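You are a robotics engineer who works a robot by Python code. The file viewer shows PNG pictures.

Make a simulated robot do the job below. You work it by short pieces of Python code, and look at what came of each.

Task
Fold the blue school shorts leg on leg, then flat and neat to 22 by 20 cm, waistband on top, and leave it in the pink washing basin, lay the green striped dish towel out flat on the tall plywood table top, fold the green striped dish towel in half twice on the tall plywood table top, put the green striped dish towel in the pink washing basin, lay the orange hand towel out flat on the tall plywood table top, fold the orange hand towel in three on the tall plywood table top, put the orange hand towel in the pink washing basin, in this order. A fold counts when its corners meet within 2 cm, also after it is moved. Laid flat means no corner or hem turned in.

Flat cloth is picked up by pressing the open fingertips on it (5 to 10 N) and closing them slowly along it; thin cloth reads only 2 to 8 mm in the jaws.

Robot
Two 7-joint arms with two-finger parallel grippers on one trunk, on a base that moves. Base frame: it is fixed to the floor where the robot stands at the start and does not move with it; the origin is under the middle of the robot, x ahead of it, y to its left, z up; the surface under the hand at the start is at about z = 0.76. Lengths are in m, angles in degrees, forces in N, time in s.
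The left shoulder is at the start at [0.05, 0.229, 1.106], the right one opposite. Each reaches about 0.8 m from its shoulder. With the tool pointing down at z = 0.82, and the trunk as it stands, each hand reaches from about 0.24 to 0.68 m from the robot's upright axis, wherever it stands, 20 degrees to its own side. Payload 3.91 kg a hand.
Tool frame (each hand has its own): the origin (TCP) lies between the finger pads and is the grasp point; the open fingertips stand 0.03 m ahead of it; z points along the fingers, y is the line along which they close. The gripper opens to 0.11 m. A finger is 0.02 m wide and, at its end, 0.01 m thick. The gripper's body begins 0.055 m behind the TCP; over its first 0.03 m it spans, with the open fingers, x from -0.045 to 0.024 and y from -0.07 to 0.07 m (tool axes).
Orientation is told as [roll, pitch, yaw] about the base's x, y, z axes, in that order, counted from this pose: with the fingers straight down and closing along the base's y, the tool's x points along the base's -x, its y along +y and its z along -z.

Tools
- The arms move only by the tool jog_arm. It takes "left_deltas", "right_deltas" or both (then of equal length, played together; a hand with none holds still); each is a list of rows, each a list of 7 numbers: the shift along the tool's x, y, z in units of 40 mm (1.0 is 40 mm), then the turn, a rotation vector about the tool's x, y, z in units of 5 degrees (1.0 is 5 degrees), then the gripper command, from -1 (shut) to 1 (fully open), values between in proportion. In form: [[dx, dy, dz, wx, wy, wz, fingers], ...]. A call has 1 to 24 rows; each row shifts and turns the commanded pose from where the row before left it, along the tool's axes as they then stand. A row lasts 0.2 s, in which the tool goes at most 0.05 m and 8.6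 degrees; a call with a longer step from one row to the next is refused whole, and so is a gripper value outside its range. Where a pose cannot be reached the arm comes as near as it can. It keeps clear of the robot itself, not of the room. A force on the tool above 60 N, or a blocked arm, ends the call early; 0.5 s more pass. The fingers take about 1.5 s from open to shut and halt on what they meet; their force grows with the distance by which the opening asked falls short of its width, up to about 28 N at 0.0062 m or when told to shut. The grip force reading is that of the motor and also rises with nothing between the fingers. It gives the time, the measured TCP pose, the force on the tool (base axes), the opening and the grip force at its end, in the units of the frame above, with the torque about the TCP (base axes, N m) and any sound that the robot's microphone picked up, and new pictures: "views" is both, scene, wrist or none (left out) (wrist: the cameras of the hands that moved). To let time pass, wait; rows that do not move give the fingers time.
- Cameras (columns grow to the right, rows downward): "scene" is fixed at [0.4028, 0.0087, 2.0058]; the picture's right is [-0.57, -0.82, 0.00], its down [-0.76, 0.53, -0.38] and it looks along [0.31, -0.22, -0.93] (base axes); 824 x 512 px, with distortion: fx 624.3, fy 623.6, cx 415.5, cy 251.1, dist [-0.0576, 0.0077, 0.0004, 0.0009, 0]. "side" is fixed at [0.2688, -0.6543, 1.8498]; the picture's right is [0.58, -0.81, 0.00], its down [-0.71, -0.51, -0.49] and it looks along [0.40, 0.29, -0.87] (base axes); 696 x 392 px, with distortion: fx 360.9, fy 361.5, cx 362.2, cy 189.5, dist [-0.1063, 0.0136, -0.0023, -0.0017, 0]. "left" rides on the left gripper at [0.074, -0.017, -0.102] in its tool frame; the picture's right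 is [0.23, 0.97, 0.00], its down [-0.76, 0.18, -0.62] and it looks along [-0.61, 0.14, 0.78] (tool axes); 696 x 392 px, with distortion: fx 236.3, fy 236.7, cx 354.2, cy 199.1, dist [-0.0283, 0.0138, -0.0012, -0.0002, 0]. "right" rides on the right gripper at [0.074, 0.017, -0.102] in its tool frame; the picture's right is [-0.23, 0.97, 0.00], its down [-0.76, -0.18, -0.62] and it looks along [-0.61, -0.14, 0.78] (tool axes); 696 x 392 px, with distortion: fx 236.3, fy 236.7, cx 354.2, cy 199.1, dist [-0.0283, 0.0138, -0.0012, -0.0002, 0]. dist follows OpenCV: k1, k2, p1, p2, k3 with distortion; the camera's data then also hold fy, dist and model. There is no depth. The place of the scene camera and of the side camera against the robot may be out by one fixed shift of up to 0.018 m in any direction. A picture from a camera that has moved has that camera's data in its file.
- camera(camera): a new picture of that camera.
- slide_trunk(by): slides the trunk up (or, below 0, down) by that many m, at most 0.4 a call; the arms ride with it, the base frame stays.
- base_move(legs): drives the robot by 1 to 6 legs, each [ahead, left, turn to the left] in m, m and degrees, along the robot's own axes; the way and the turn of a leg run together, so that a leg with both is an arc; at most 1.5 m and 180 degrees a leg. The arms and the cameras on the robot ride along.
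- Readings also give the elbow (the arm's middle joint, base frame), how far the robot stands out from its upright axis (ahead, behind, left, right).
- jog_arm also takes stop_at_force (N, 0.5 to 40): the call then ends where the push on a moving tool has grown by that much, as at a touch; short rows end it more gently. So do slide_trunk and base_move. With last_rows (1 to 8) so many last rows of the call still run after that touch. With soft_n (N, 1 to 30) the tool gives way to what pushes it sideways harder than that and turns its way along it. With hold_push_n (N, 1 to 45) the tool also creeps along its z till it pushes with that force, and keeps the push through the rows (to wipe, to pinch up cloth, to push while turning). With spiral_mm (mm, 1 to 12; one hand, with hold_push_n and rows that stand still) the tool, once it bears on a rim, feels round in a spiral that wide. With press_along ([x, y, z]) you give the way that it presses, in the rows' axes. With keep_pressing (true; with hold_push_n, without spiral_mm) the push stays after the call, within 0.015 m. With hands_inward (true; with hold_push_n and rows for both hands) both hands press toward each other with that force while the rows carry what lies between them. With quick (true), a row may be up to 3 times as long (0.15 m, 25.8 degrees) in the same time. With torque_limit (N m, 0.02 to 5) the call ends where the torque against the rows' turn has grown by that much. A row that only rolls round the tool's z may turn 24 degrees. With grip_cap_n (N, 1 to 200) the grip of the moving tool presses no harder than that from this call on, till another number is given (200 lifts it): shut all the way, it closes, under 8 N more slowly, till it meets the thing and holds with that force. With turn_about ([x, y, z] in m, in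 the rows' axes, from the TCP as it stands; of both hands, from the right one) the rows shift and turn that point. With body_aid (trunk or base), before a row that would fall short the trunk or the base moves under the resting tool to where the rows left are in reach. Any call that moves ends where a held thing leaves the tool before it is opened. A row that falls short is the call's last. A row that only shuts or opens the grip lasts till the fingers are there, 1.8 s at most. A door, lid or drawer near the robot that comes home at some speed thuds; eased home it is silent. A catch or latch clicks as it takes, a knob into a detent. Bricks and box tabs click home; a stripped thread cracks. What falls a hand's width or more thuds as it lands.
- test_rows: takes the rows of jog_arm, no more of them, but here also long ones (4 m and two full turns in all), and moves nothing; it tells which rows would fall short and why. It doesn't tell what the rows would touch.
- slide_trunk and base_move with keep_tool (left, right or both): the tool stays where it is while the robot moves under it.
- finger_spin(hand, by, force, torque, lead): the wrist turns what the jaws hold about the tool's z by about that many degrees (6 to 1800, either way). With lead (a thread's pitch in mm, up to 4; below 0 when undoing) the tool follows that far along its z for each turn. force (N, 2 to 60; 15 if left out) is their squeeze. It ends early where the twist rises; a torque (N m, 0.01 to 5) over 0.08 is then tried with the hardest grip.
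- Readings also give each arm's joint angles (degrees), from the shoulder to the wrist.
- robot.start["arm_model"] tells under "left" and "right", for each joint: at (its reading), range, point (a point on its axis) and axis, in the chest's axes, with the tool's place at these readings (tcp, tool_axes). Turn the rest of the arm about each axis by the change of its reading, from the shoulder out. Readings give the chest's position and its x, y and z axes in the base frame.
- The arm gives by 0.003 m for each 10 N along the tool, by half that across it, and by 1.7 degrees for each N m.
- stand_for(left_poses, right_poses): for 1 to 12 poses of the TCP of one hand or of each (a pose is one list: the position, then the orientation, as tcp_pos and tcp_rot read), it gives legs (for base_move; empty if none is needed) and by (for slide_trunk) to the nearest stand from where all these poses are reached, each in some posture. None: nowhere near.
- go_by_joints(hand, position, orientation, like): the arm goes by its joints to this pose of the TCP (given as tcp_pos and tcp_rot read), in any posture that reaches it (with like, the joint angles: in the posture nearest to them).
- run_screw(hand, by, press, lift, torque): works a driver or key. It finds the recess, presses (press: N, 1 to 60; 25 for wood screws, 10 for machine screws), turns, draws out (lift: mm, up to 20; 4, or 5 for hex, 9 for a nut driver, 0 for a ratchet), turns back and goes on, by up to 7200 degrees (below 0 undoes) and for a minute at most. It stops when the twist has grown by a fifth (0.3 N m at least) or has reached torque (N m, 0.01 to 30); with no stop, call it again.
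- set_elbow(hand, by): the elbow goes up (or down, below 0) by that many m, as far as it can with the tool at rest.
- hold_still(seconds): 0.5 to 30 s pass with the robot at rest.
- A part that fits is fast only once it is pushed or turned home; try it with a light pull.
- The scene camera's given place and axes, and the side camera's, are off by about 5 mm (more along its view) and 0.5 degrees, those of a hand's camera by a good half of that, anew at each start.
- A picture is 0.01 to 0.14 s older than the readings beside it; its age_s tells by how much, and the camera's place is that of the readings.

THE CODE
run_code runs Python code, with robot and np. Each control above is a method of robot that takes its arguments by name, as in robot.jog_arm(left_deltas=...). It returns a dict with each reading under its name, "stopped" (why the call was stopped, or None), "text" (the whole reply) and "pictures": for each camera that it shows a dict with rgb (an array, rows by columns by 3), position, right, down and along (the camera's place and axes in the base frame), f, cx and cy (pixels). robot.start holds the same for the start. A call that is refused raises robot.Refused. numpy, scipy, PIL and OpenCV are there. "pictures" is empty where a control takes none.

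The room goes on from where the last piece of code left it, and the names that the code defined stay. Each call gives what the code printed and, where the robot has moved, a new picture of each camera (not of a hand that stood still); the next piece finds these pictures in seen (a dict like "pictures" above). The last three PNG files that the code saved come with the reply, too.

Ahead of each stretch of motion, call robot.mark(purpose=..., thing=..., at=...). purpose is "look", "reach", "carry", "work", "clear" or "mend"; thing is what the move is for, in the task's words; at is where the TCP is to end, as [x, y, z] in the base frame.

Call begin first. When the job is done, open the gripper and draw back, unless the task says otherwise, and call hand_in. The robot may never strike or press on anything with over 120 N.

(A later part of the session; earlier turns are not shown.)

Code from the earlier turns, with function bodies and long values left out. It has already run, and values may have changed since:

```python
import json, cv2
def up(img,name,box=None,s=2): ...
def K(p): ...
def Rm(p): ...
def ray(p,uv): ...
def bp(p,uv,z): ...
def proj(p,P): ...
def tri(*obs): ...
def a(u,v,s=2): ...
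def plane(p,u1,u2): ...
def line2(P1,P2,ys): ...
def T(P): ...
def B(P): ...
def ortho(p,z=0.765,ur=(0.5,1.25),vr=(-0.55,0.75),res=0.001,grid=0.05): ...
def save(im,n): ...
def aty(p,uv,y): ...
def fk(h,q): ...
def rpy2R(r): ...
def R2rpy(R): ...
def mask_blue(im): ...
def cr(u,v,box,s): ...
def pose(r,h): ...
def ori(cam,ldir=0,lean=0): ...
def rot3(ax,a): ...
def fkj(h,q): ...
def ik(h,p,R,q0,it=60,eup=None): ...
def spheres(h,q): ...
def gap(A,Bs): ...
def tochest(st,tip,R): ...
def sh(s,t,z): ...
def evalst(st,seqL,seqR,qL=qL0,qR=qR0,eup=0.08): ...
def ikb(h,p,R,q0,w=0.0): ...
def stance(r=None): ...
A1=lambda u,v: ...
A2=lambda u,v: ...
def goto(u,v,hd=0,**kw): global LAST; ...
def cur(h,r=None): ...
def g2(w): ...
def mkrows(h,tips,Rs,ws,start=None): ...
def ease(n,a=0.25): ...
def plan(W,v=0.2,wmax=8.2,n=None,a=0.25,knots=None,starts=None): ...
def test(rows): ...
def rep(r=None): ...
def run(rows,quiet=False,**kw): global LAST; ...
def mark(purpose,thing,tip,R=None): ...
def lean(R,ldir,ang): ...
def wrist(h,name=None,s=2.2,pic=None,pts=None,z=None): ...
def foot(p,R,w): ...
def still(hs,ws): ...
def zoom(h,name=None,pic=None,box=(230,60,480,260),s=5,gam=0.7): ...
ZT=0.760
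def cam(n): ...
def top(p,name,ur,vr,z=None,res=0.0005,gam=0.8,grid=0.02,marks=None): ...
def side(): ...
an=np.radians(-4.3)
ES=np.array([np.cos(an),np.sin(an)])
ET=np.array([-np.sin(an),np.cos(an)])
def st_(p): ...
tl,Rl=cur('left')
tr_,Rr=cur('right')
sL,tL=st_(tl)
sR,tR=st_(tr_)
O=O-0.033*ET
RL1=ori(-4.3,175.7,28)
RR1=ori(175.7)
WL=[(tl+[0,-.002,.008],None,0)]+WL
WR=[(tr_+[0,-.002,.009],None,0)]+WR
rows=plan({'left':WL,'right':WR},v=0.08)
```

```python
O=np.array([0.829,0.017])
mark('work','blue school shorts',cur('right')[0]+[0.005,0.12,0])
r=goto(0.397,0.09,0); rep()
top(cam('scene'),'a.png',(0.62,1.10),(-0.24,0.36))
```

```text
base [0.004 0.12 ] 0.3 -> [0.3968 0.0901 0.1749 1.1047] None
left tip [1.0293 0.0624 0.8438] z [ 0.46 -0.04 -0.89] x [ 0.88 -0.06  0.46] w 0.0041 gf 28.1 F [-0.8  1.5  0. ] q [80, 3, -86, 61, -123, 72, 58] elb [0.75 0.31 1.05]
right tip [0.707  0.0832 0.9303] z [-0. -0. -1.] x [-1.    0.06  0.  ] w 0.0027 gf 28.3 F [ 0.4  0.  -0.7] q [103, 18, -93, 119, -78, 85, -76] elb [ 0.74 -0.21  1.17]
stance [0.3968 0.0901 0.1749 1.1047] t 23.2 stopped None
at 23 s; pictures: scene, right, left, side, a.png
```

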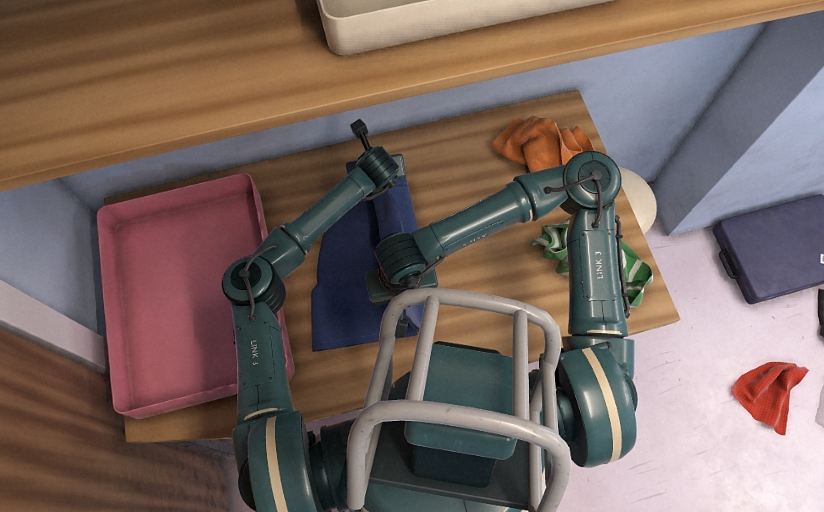

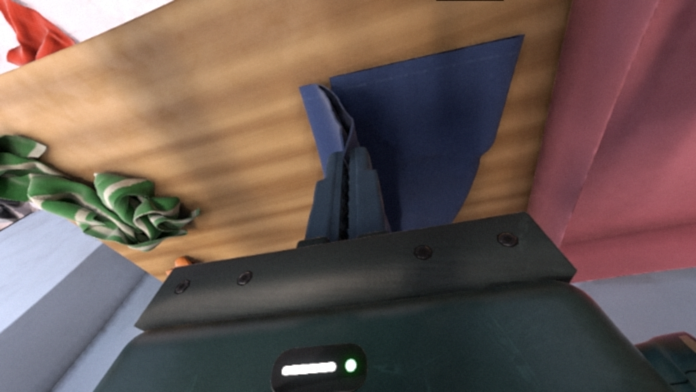

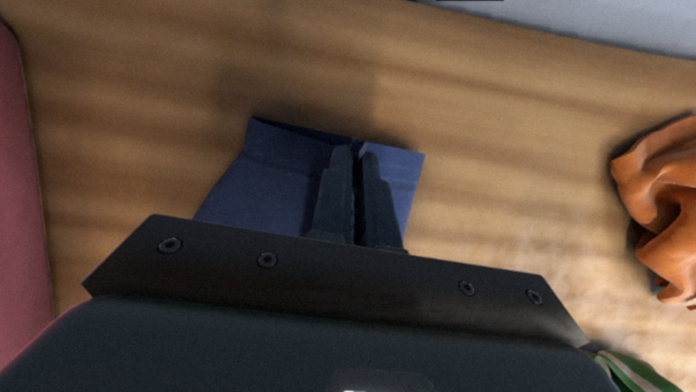

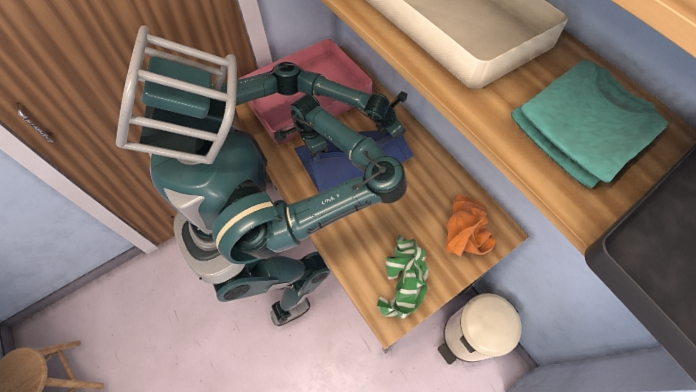

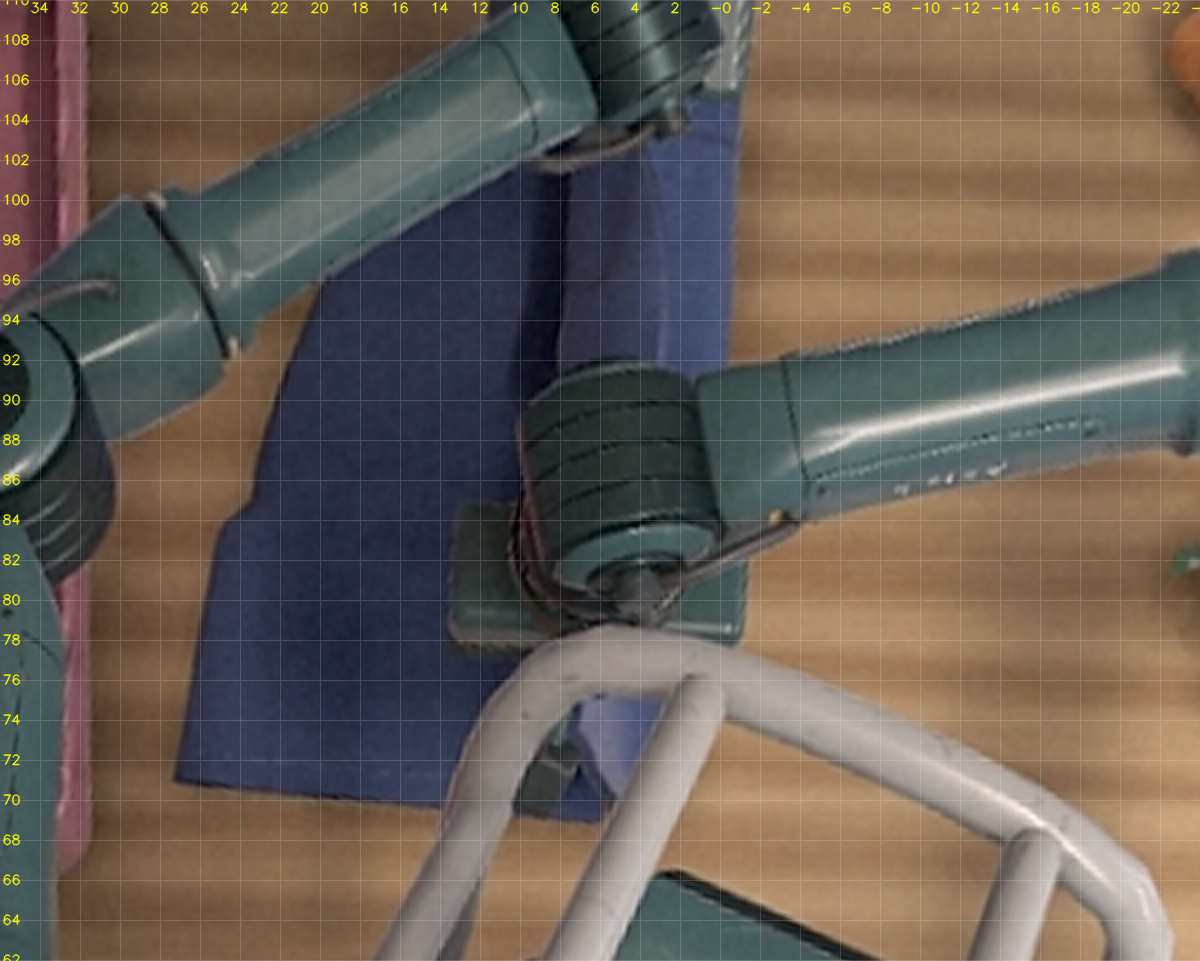

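```python
up(seen['side']['rgb'],'a.png',(280,90,430,220),8)
up((255*(seen['scene']['rgb']/255.)**0.7).astype(np.uint8),'b.png',(300,140,460,360),5)
zoom('right',pic=seen['right'],box=(250,20,540,260),s=4)
```

```text
at 23 s; pictures: a.png, b.png, right.png
```

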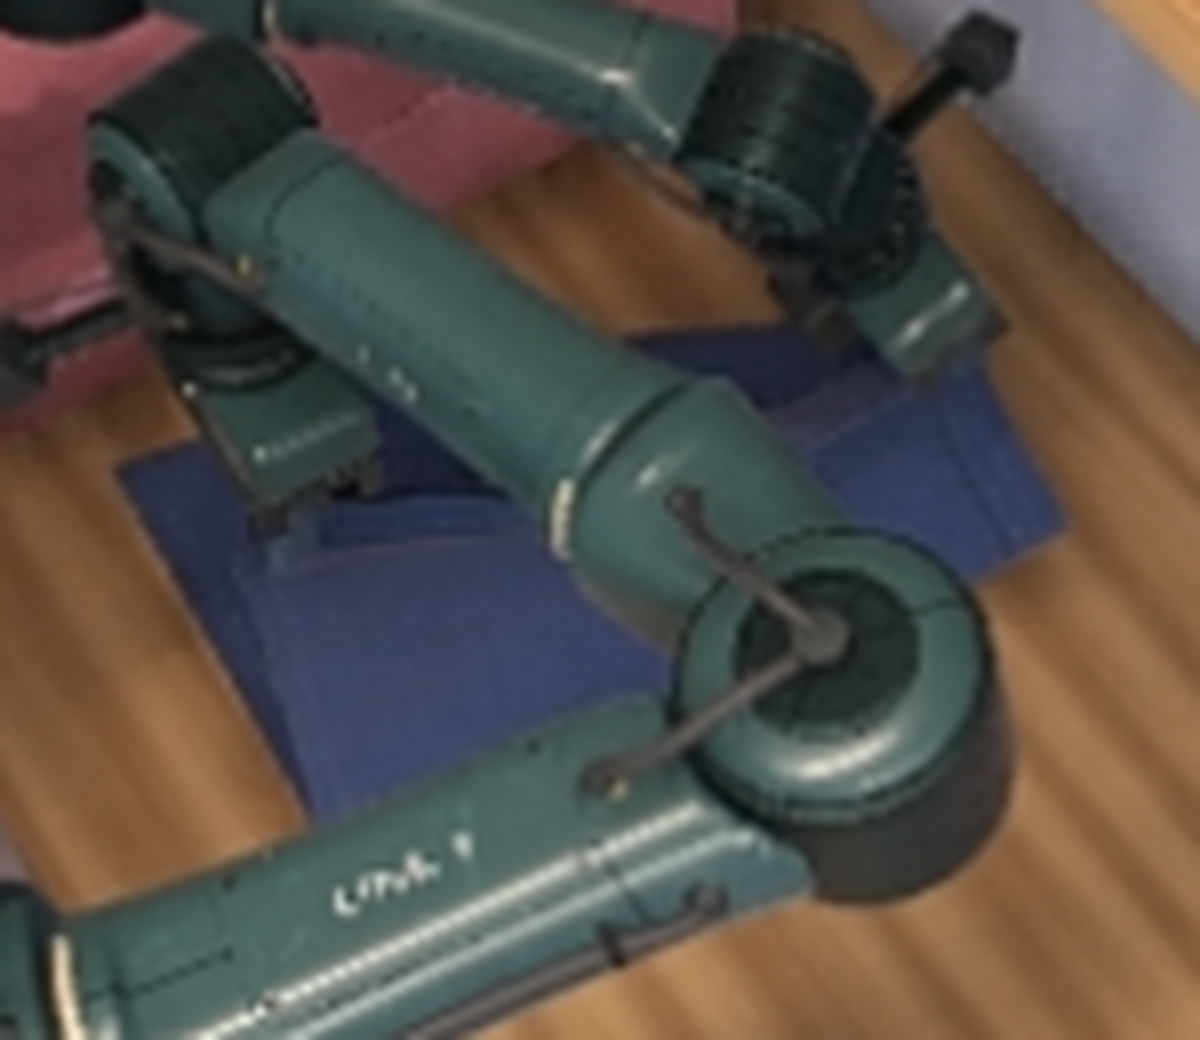

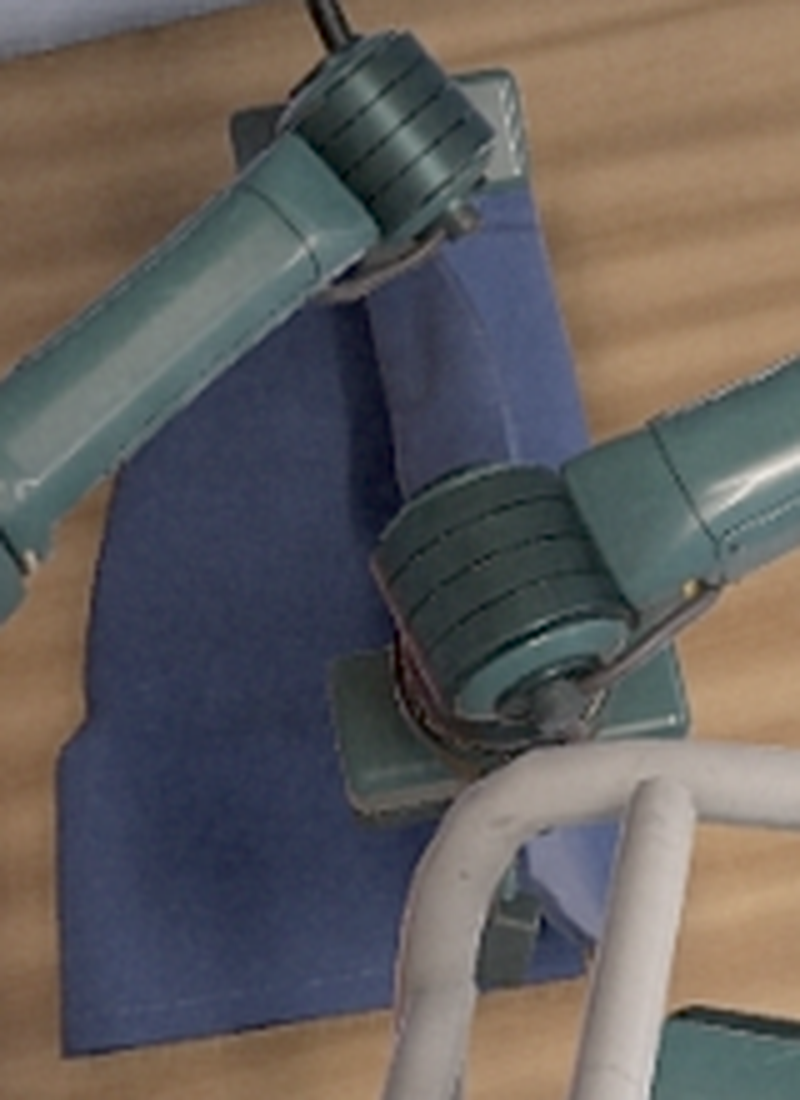

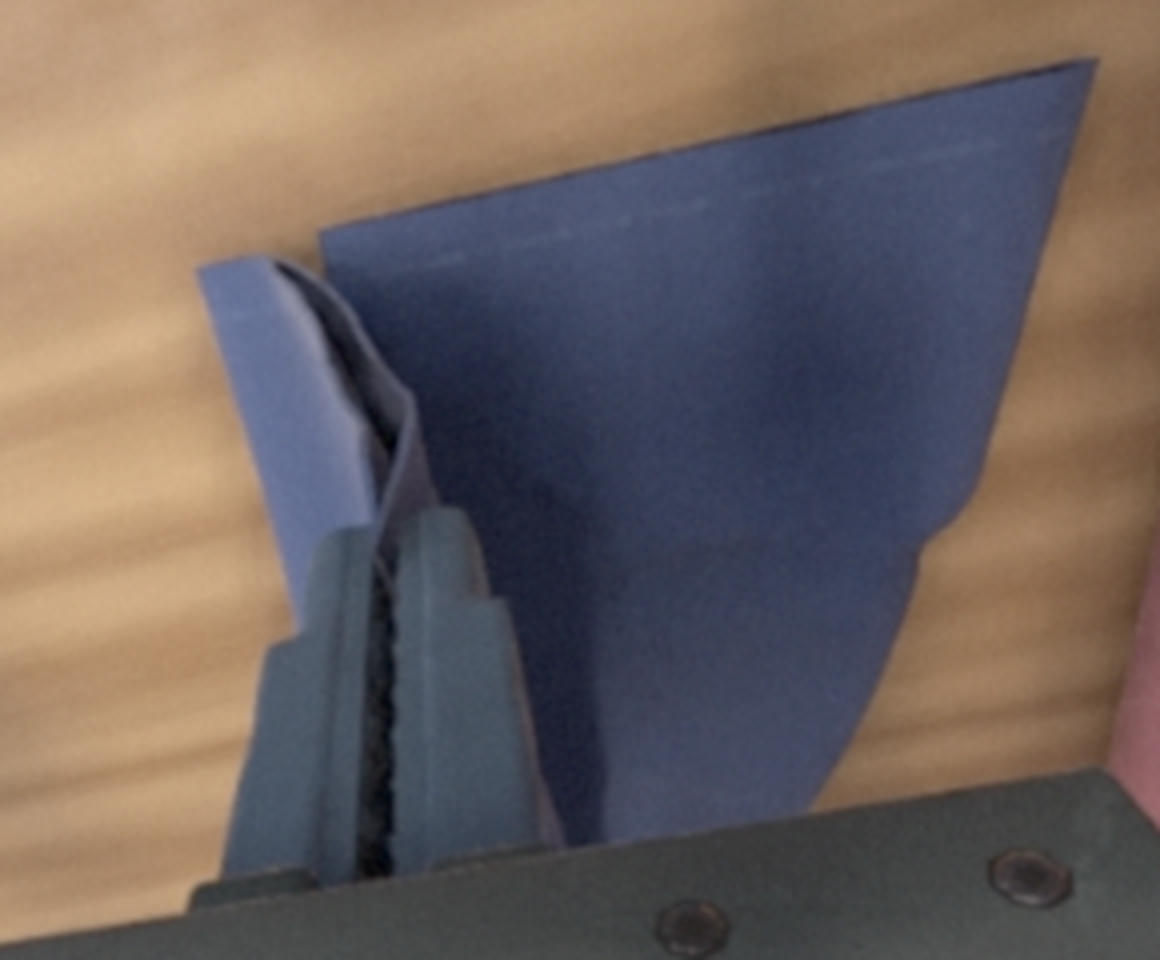

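```python
GP=np.array([[x,y,z] for x in(-.045,.024) for y in(-.07,-.035,0,.035,.07) for z in(-.085,-.10,-.115,-.135)]+[[x,y,z] for x in(.06,.092) for y in(-.034,.034) for z in(-.118,-.155)]+[[-.062,y,z] for y in(-.025,.025) for z in(-.125,-.165)]+[[.045*np.cos(q),.045*np.sin(q),z] for q in np.arange(8)*np.pi/4 for z in(-.16,-.19,-.22,-.26)])
BAS=dict(u=(0.662,1.105),v=(0.313,0.650),z=0.848)
def clear(tip,R,w=0.004):
    F=np.array([[x,s*(w/2+t),z] for x in(-.01,.01) for s in(-1,1) for z,t in((0,.01),(-.02,.016),(-.04,.02),(-.06,.024),(-.08,.024))])
    P=np.array(tip)+np.vstack([GP,F])@R.T; body=(np.array(tip)+GP@R.T)[:,2].min()-ZT
    u,v=P[:,0],P[:,1]; du=np.maximum(BAS['u'][0]-u,u-BAS['u'][1]); dv=np.maximum(BAS['v'][0]-v,v-BAS['v'][1])
    d=np.where((du>0)|(dv>0),np.hypot(np.maximum(du,0),np.maximum(dv,0)),np.maximum(-np.maximum(du,dv)-0.006,0))
    return round(body,3),round(float(np.hypot(d,np.maximum(P[:,2]-BAS['z'],0)).min()),3)
def chk():
    for h,(tips,Rr,ws) in plan.tr.items():
        c=np.array([clear(t,R,w) for t,R,w in zip(tips,Rr,ws)]); print(h,'body over table',c[:,0].min(),'to basin',c[:,1].min(),'top',max((t+GP@R.T)[:,2].max() for t,R in zip(tips,Rr)).round(3))
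RL2=lean(ori(-4.3,175.7,22),85.7,33); RR2=lean(RR1,85.7,30); RR3=lean(RR1,85.7,14)
WL=[(sh(sL-.001,0.086,0.060),lean(ori(-4.3,175.7,25),85.7,25),0),(sh(sL,0.110,0.030),RL2,0)]
WR=[(sh(sR+.001,0.135,0.115),RR2,0),(sh(sR,0.203,0.028),RR3,0)]
rows=plan({'left':WL,'right':WR},v=0.09); test(rows); chk()
```

```text
15 rows: every row is in reach
left body over table 0.044 to basin 0.07 top 1.094
right body over table 0.094 to basin 0.006 top 1.189
at 23 s; pictures: scene, side
```

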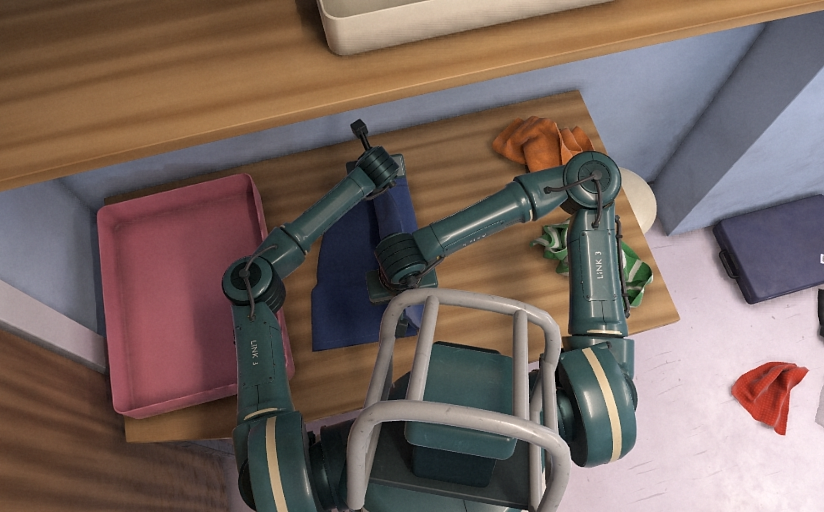

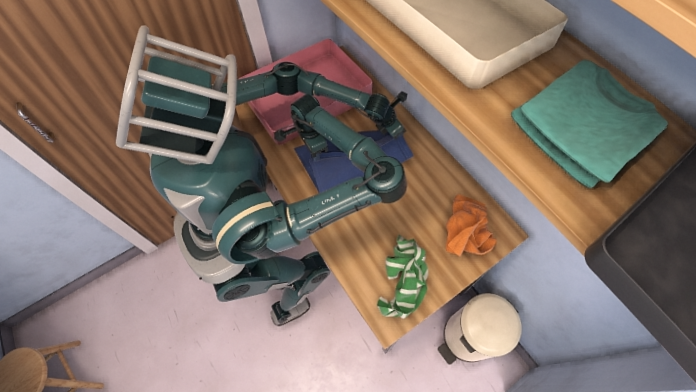

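```python
RR3=lean(RR1,85.7,12); WR[-1]=(sh(sR,0.201,0.035),RR3,0)
rows=plan({'left':WL,'right':WR},v=0.09); chk()
mark('work','blue school shorts',WR[-1][0],RR3)
r=run(rows)
top(cam('scene'),'a.png',(0.62,1.10),(-0.14,0.36)); zoom('left',box=(130,40,480,260),s=3.5);zoom('right',box=(130,40,480,260),s=3.5)
```

```text
left body over table 0.044 to basin 0.07 top 1.094
right body over table 0.104 to basin 0.016 top 1.189
left tip [1.0411 0.1115 0.79  ] z [ 0.34 -0.53 -0.78] x [0.94 0.13 0.31] w 0.0037 gf 28.0 F [-1.7  0.2  0.1] q [65, 18, -71, 60, -100, 51, 35] elb [0.72 0.4  0.98]
right tip [0.7198 0.2267 0.7945] z [-0.01 -0.2  -0.98] x [-1.    0.07 -0.  ] w 0.0027 gf 27.9 F [ 0.2 -0.2 -0.7] q [90, -20, -108, 77, -84, 84, -80] elb [ 0.73 -0.02  1.1 ]
stance [0.3968 0.0901 0.1695 1.1047] t 26.7 stopped None
["left joints allow a turn about the tool's z of: [200.0, -140.0]", "right joints allow a turn about the tool's z of: [250.0, -90.0]"]
at 27 s; pictures: scene, right, left, side, a.png, left.png, right.png
```

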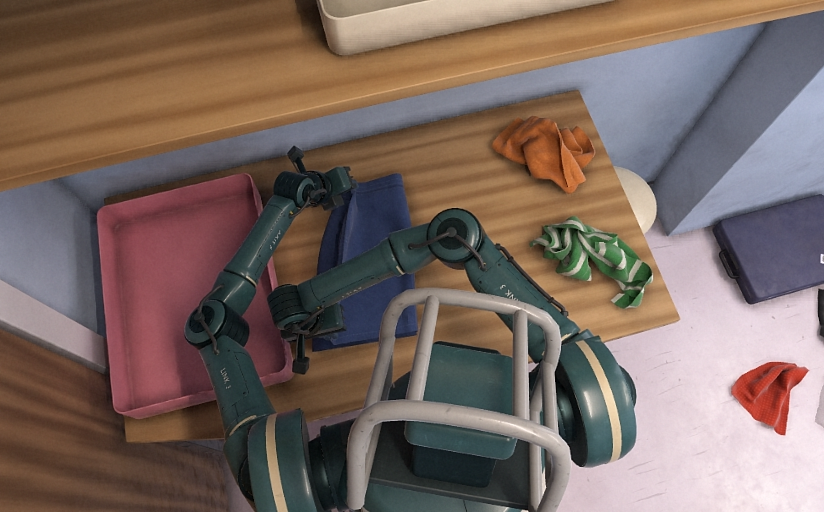

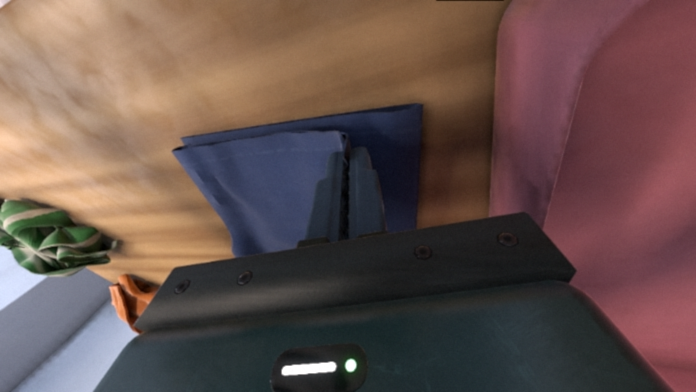

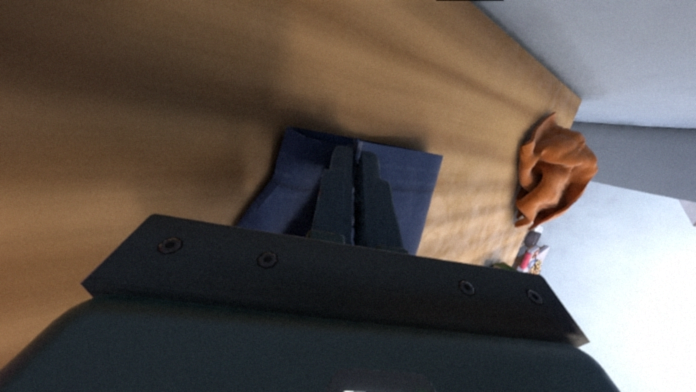

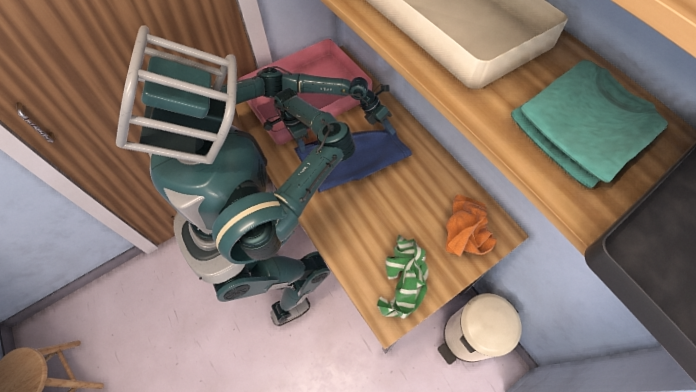

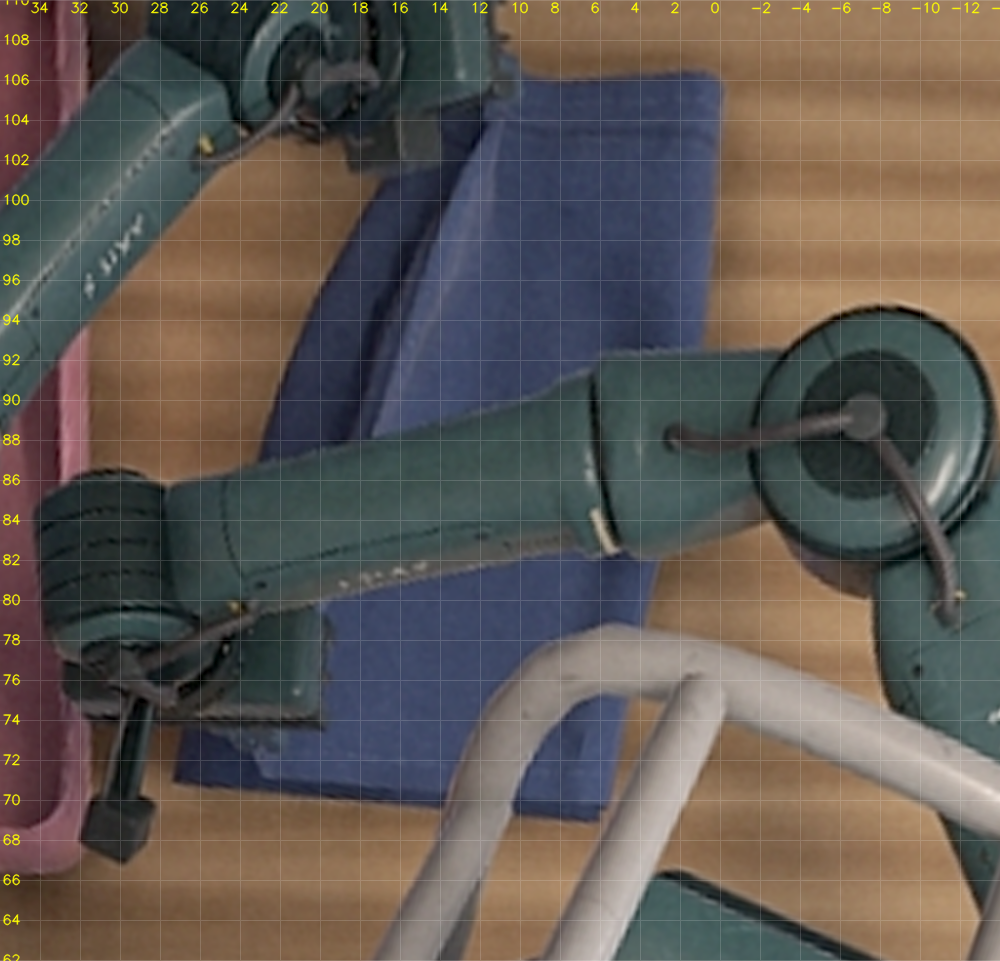

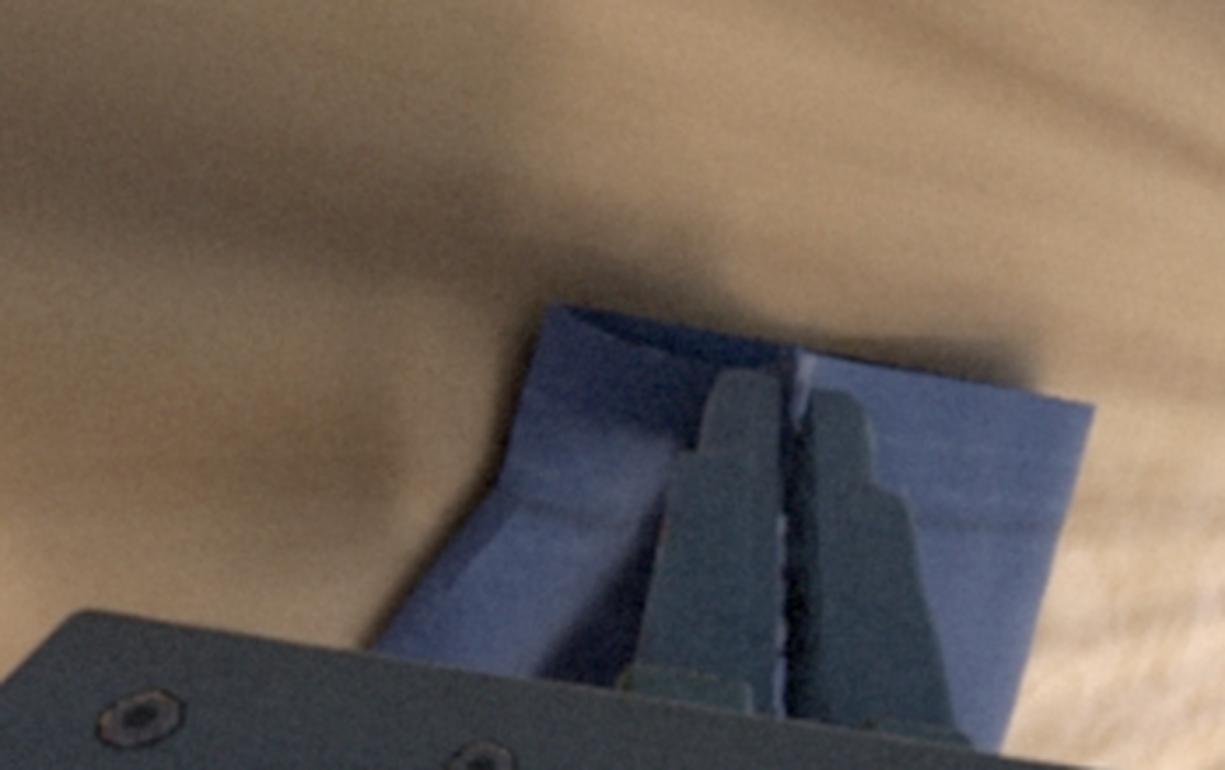

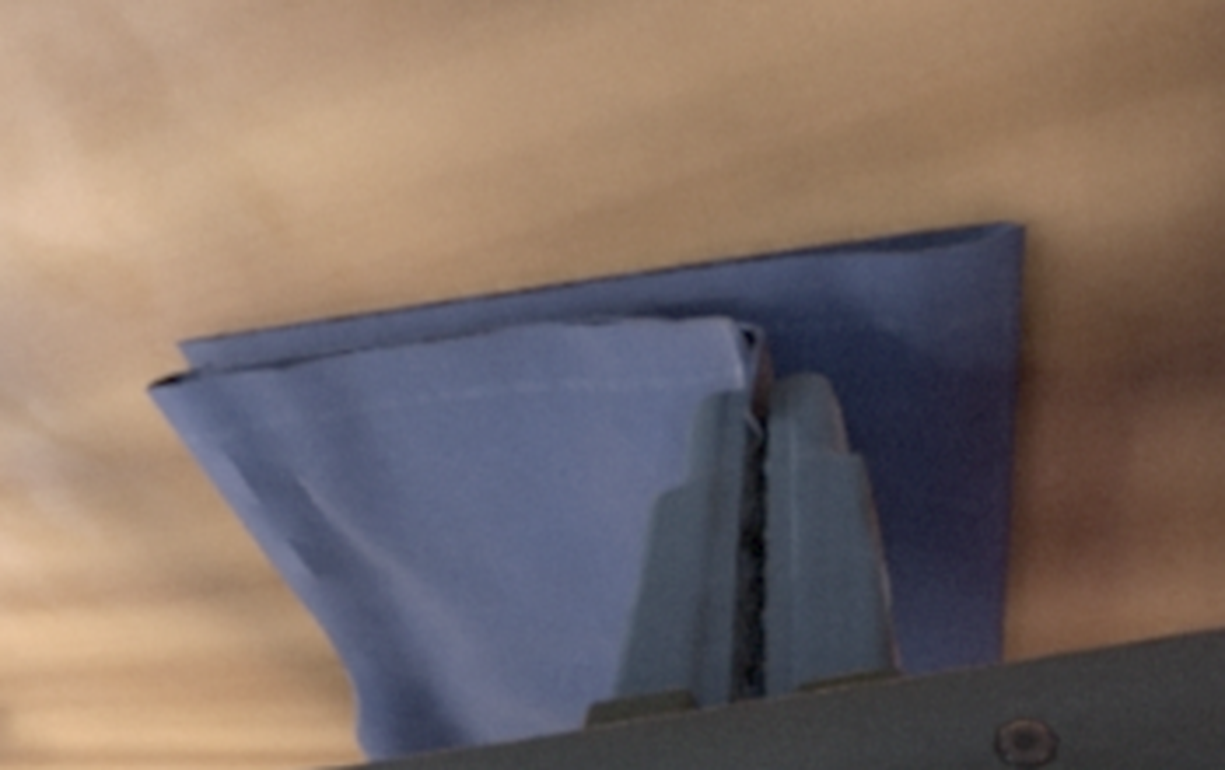

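```python
tl,Rl=cur('left'); tr_,Rr=cur('right')
WL=[(tl+[0,0.002,-0.004],None,0.0),(tl+[0,0.003,-0.005],None,0.012),(tl+[0,0.004,-0.005],None,0.028)]
WR=[(tr_+[-.001,0.005,-0.001],None,0.0),(tr_+[-.001,0.006,-0.001],None,0.012),(tr_+[-.001,0.007,-0.001],None,0.028)]
rows=plan({'left':WL,'right':WR},n=7,a=0); chk()
mark('clear','blue school shorts',WR[-1][0],Rr)
r=run(rows)
top(cam('scene'),'a.png',(0.62,1.10),(-0.14,0.36)); zoom('left',box=(130,40,480,260),s=3.5);zoom('right',box=(130,40,480,260),s=3.5)
```

```text
left body over table 0.039 to basin 0.065 top 1.018
right body over table 0.102 to basin 0.014 top 1.058
left tip [1.0418 0.1149 0.7846] z [ 0.34 -0.53 -0.78] x [0.94 0.13 0.32] w 0.0275 gf 0.1 F [-0.7  0.5  0.7] q [65, 18, -71, 60, -100, 51, 34] elb [0.72 0.4  0.98]
right tip [0.719  0.234  0.7937] z [-0.01 -0.21 -0.98] x [-1.    0.07 -0.  ] w 0.0282 gf 0.0 F [-0.6 -0.1 -0.8] q [90, -21, -108, 75, -84, 85, -81] elb [ 0.73 -0.01  1.1 ]
stance [0.3968 0.0902 0.1695 1.1047] t 29.1 stopped None
["left joints allow a turn about the tool's z of: [200.0, -140.0]", "right joints allow a turn about the tool's z of: [250.0, -90.0]"]
at 29 s; pictures: scene, right, left, side, a.png, left.png, right.png
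```

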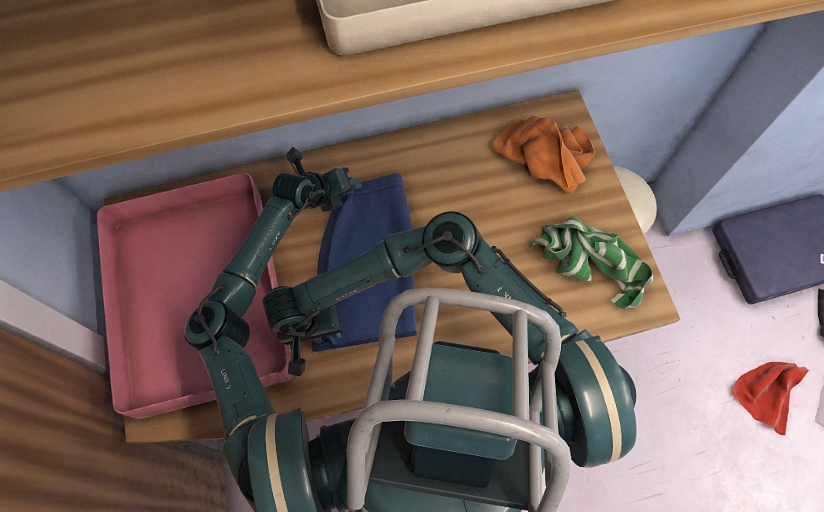

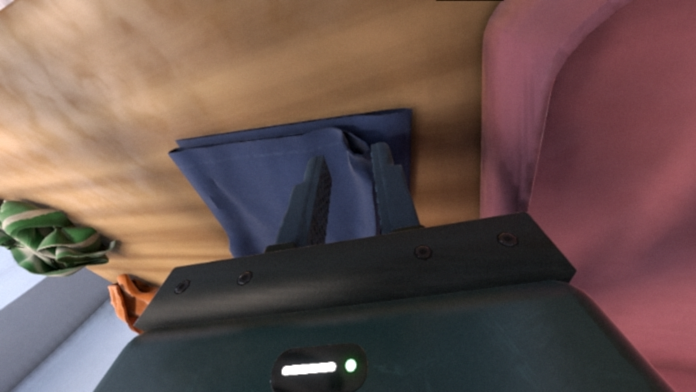

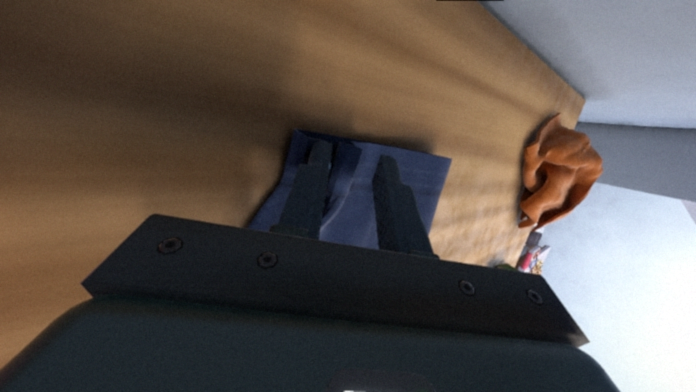

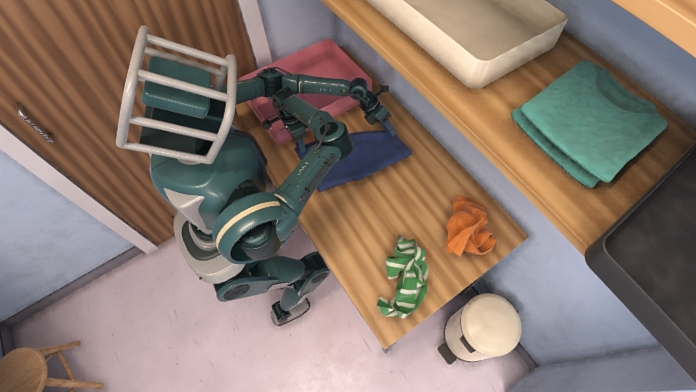

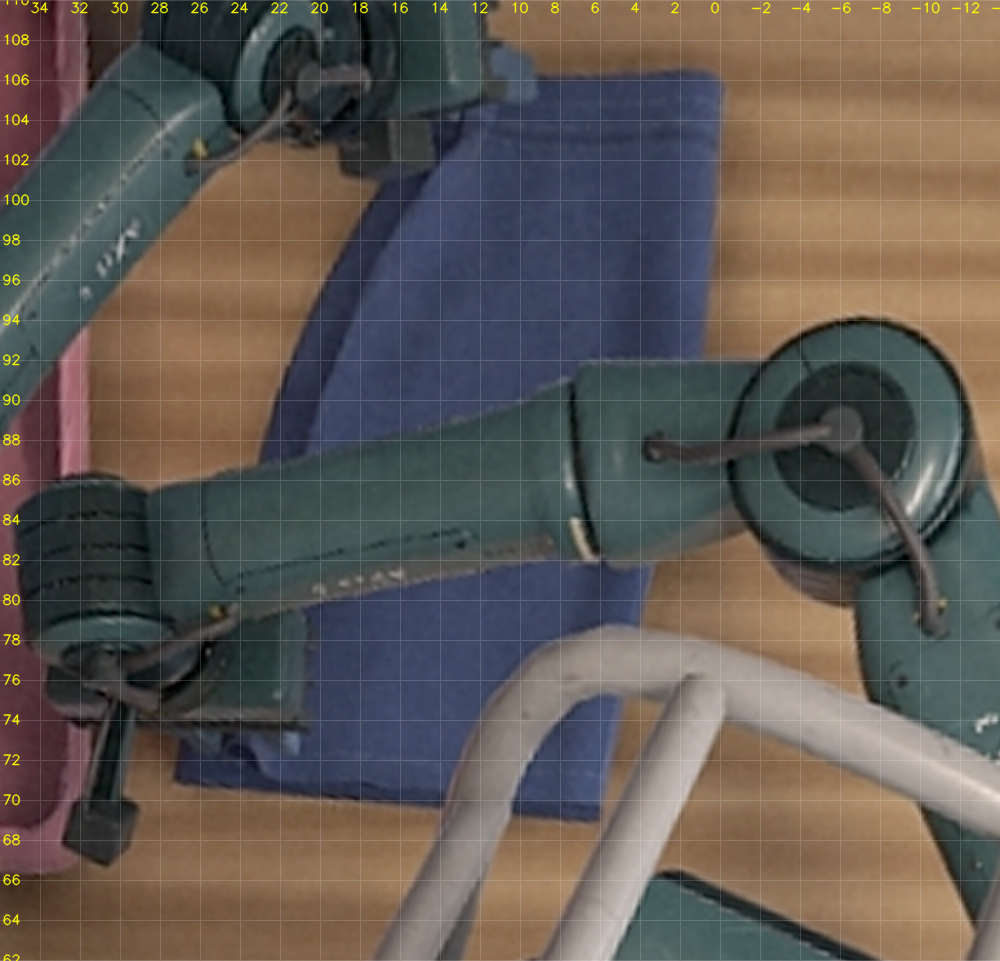

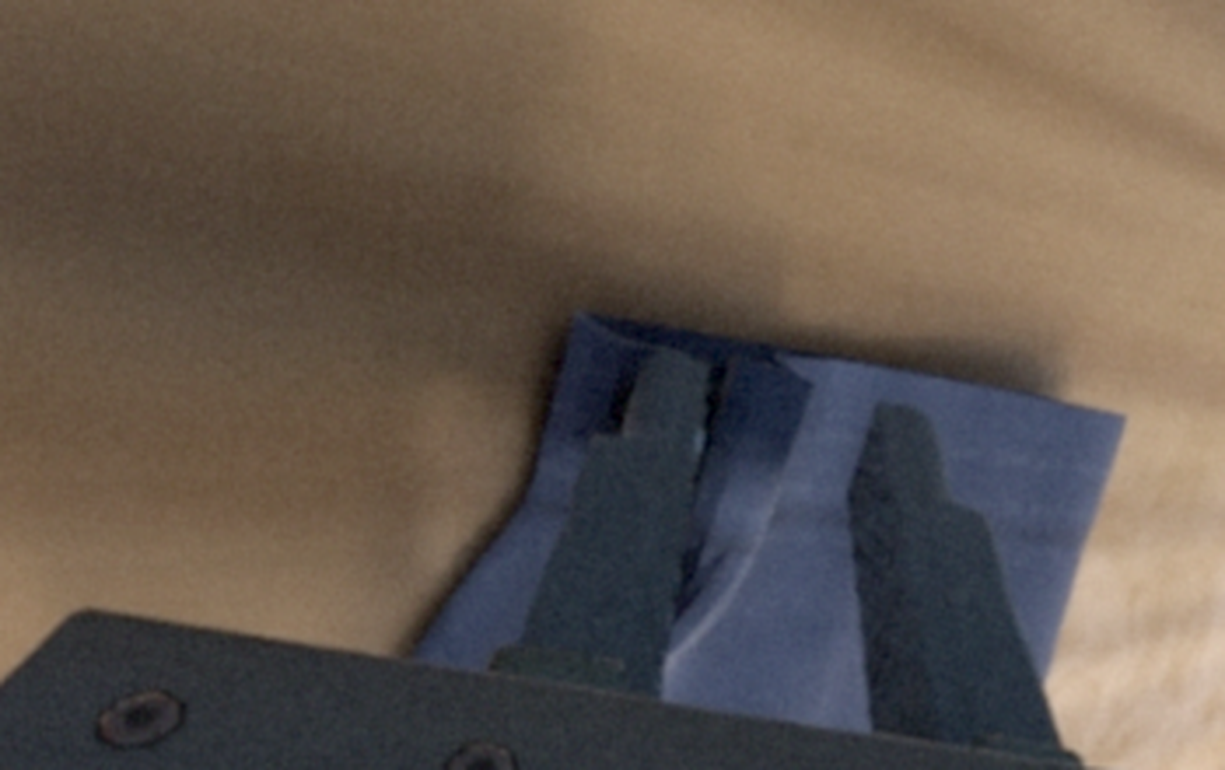

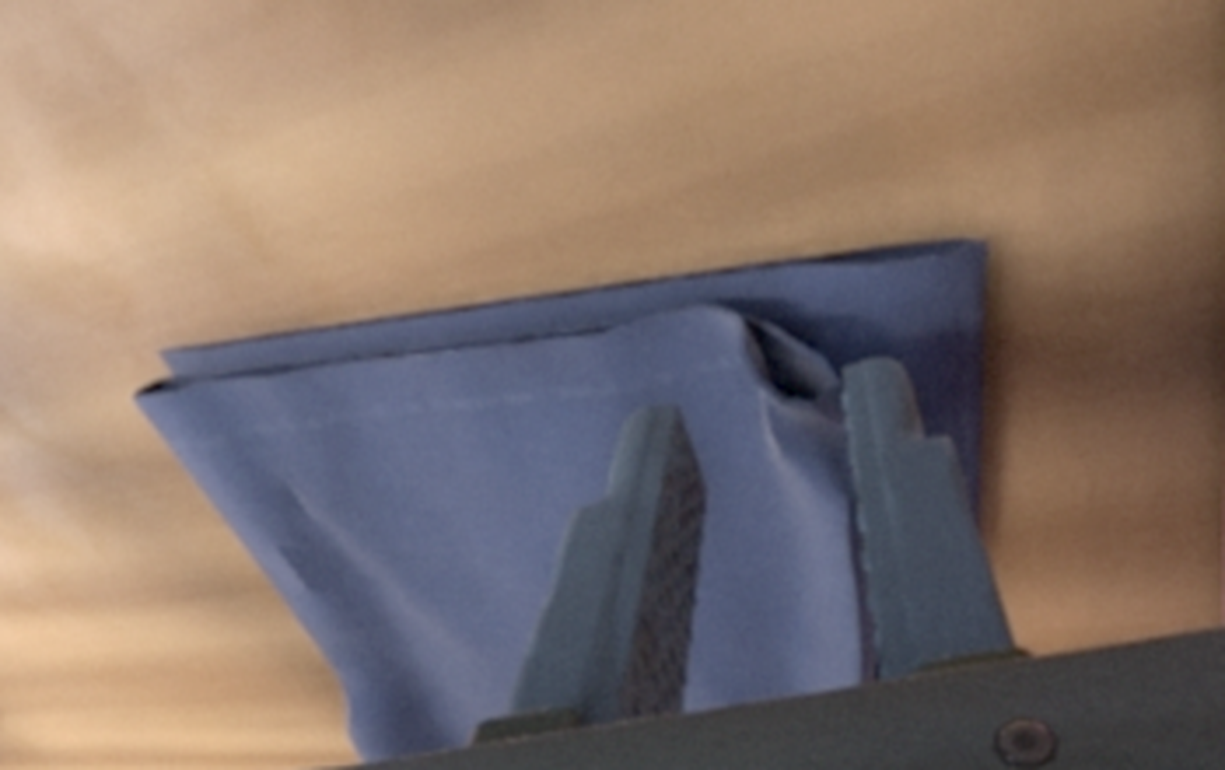

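```python
tl,Rl=cur('left'); tr_,Rr=cur('right')
RL4=lean(ori(86),-94,5); RR4=lean(ori(86),-94,25)
hL=sh(0.045,0.20,0.12); hR=sh(0.04,-0.02,0.12)
WL=[(tl-Rl[:,2]*0.04+[0,0.008,0],None,0.03),(hL*.6+tl*.4+[0,.02,.035],lean(ori(45),130,18),0.04),(hL,RL4,0.045)]
WR=[(tr_+[0,0.002,0.04],lean(ori(175.7),85.7,8),0.03),(hR*.5+tr_*.5+[-.02,0,.04],lean(ori(132),-94,10),0.04),(hR,RR4,0.045)]
rows=plan({'left':WL,'right':WR},v=0.18); test(rows); chk()
mark('reach','blue school shorts',hL,RL4)
r=run(rows)
top(cam('scene'),'a.png',(0.62,1.10),(-0.14,0.36)); top(cam('right'),'b.png',(0.62,1.10),(-0.14,0.36));top(cam('left'),'c.png',(0.62,1.10),(-0.14,0.36))
```

```text
16 rows: every row is in reach
left body over table 0.046 to basin 0.052 top 1.143
right body over table 0.114 to basin 0.026 top 1.141
left tip [0.8885 0.2141 0.8799] z [ 0.    0.09 -1.  ] x [0.07 0.99 0.09] w 0.0435 gf 0.0 F [0.3 0.4 0. ] q [78, 27, -75, 90, -103, 104, 146] elb [0.73 0.44 1.05]
right tip [ 0.8674 -0.0067  0.88  ] z [ 0.03  0.42 -0.91] x [0.07 0.9  0.42] w 0.0452 gf 0.0 F [ 0.9 -0.5  1.2] q [93, 44, -98, 102, -76, 62, -32] elb [ 0.68 -0.34  1.11]
stance [0.3966 0.0901 0.1749 1.1033] t 32.8 stopped None
["left joints allow a turn about the tool's z of: [320.0, -30.0]", "right joints allow a turn about the tool's z of: [230.0, -140.0]"]
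at 33 s; pictures: scene, right, left, side, a.png, b.png, c.png
```

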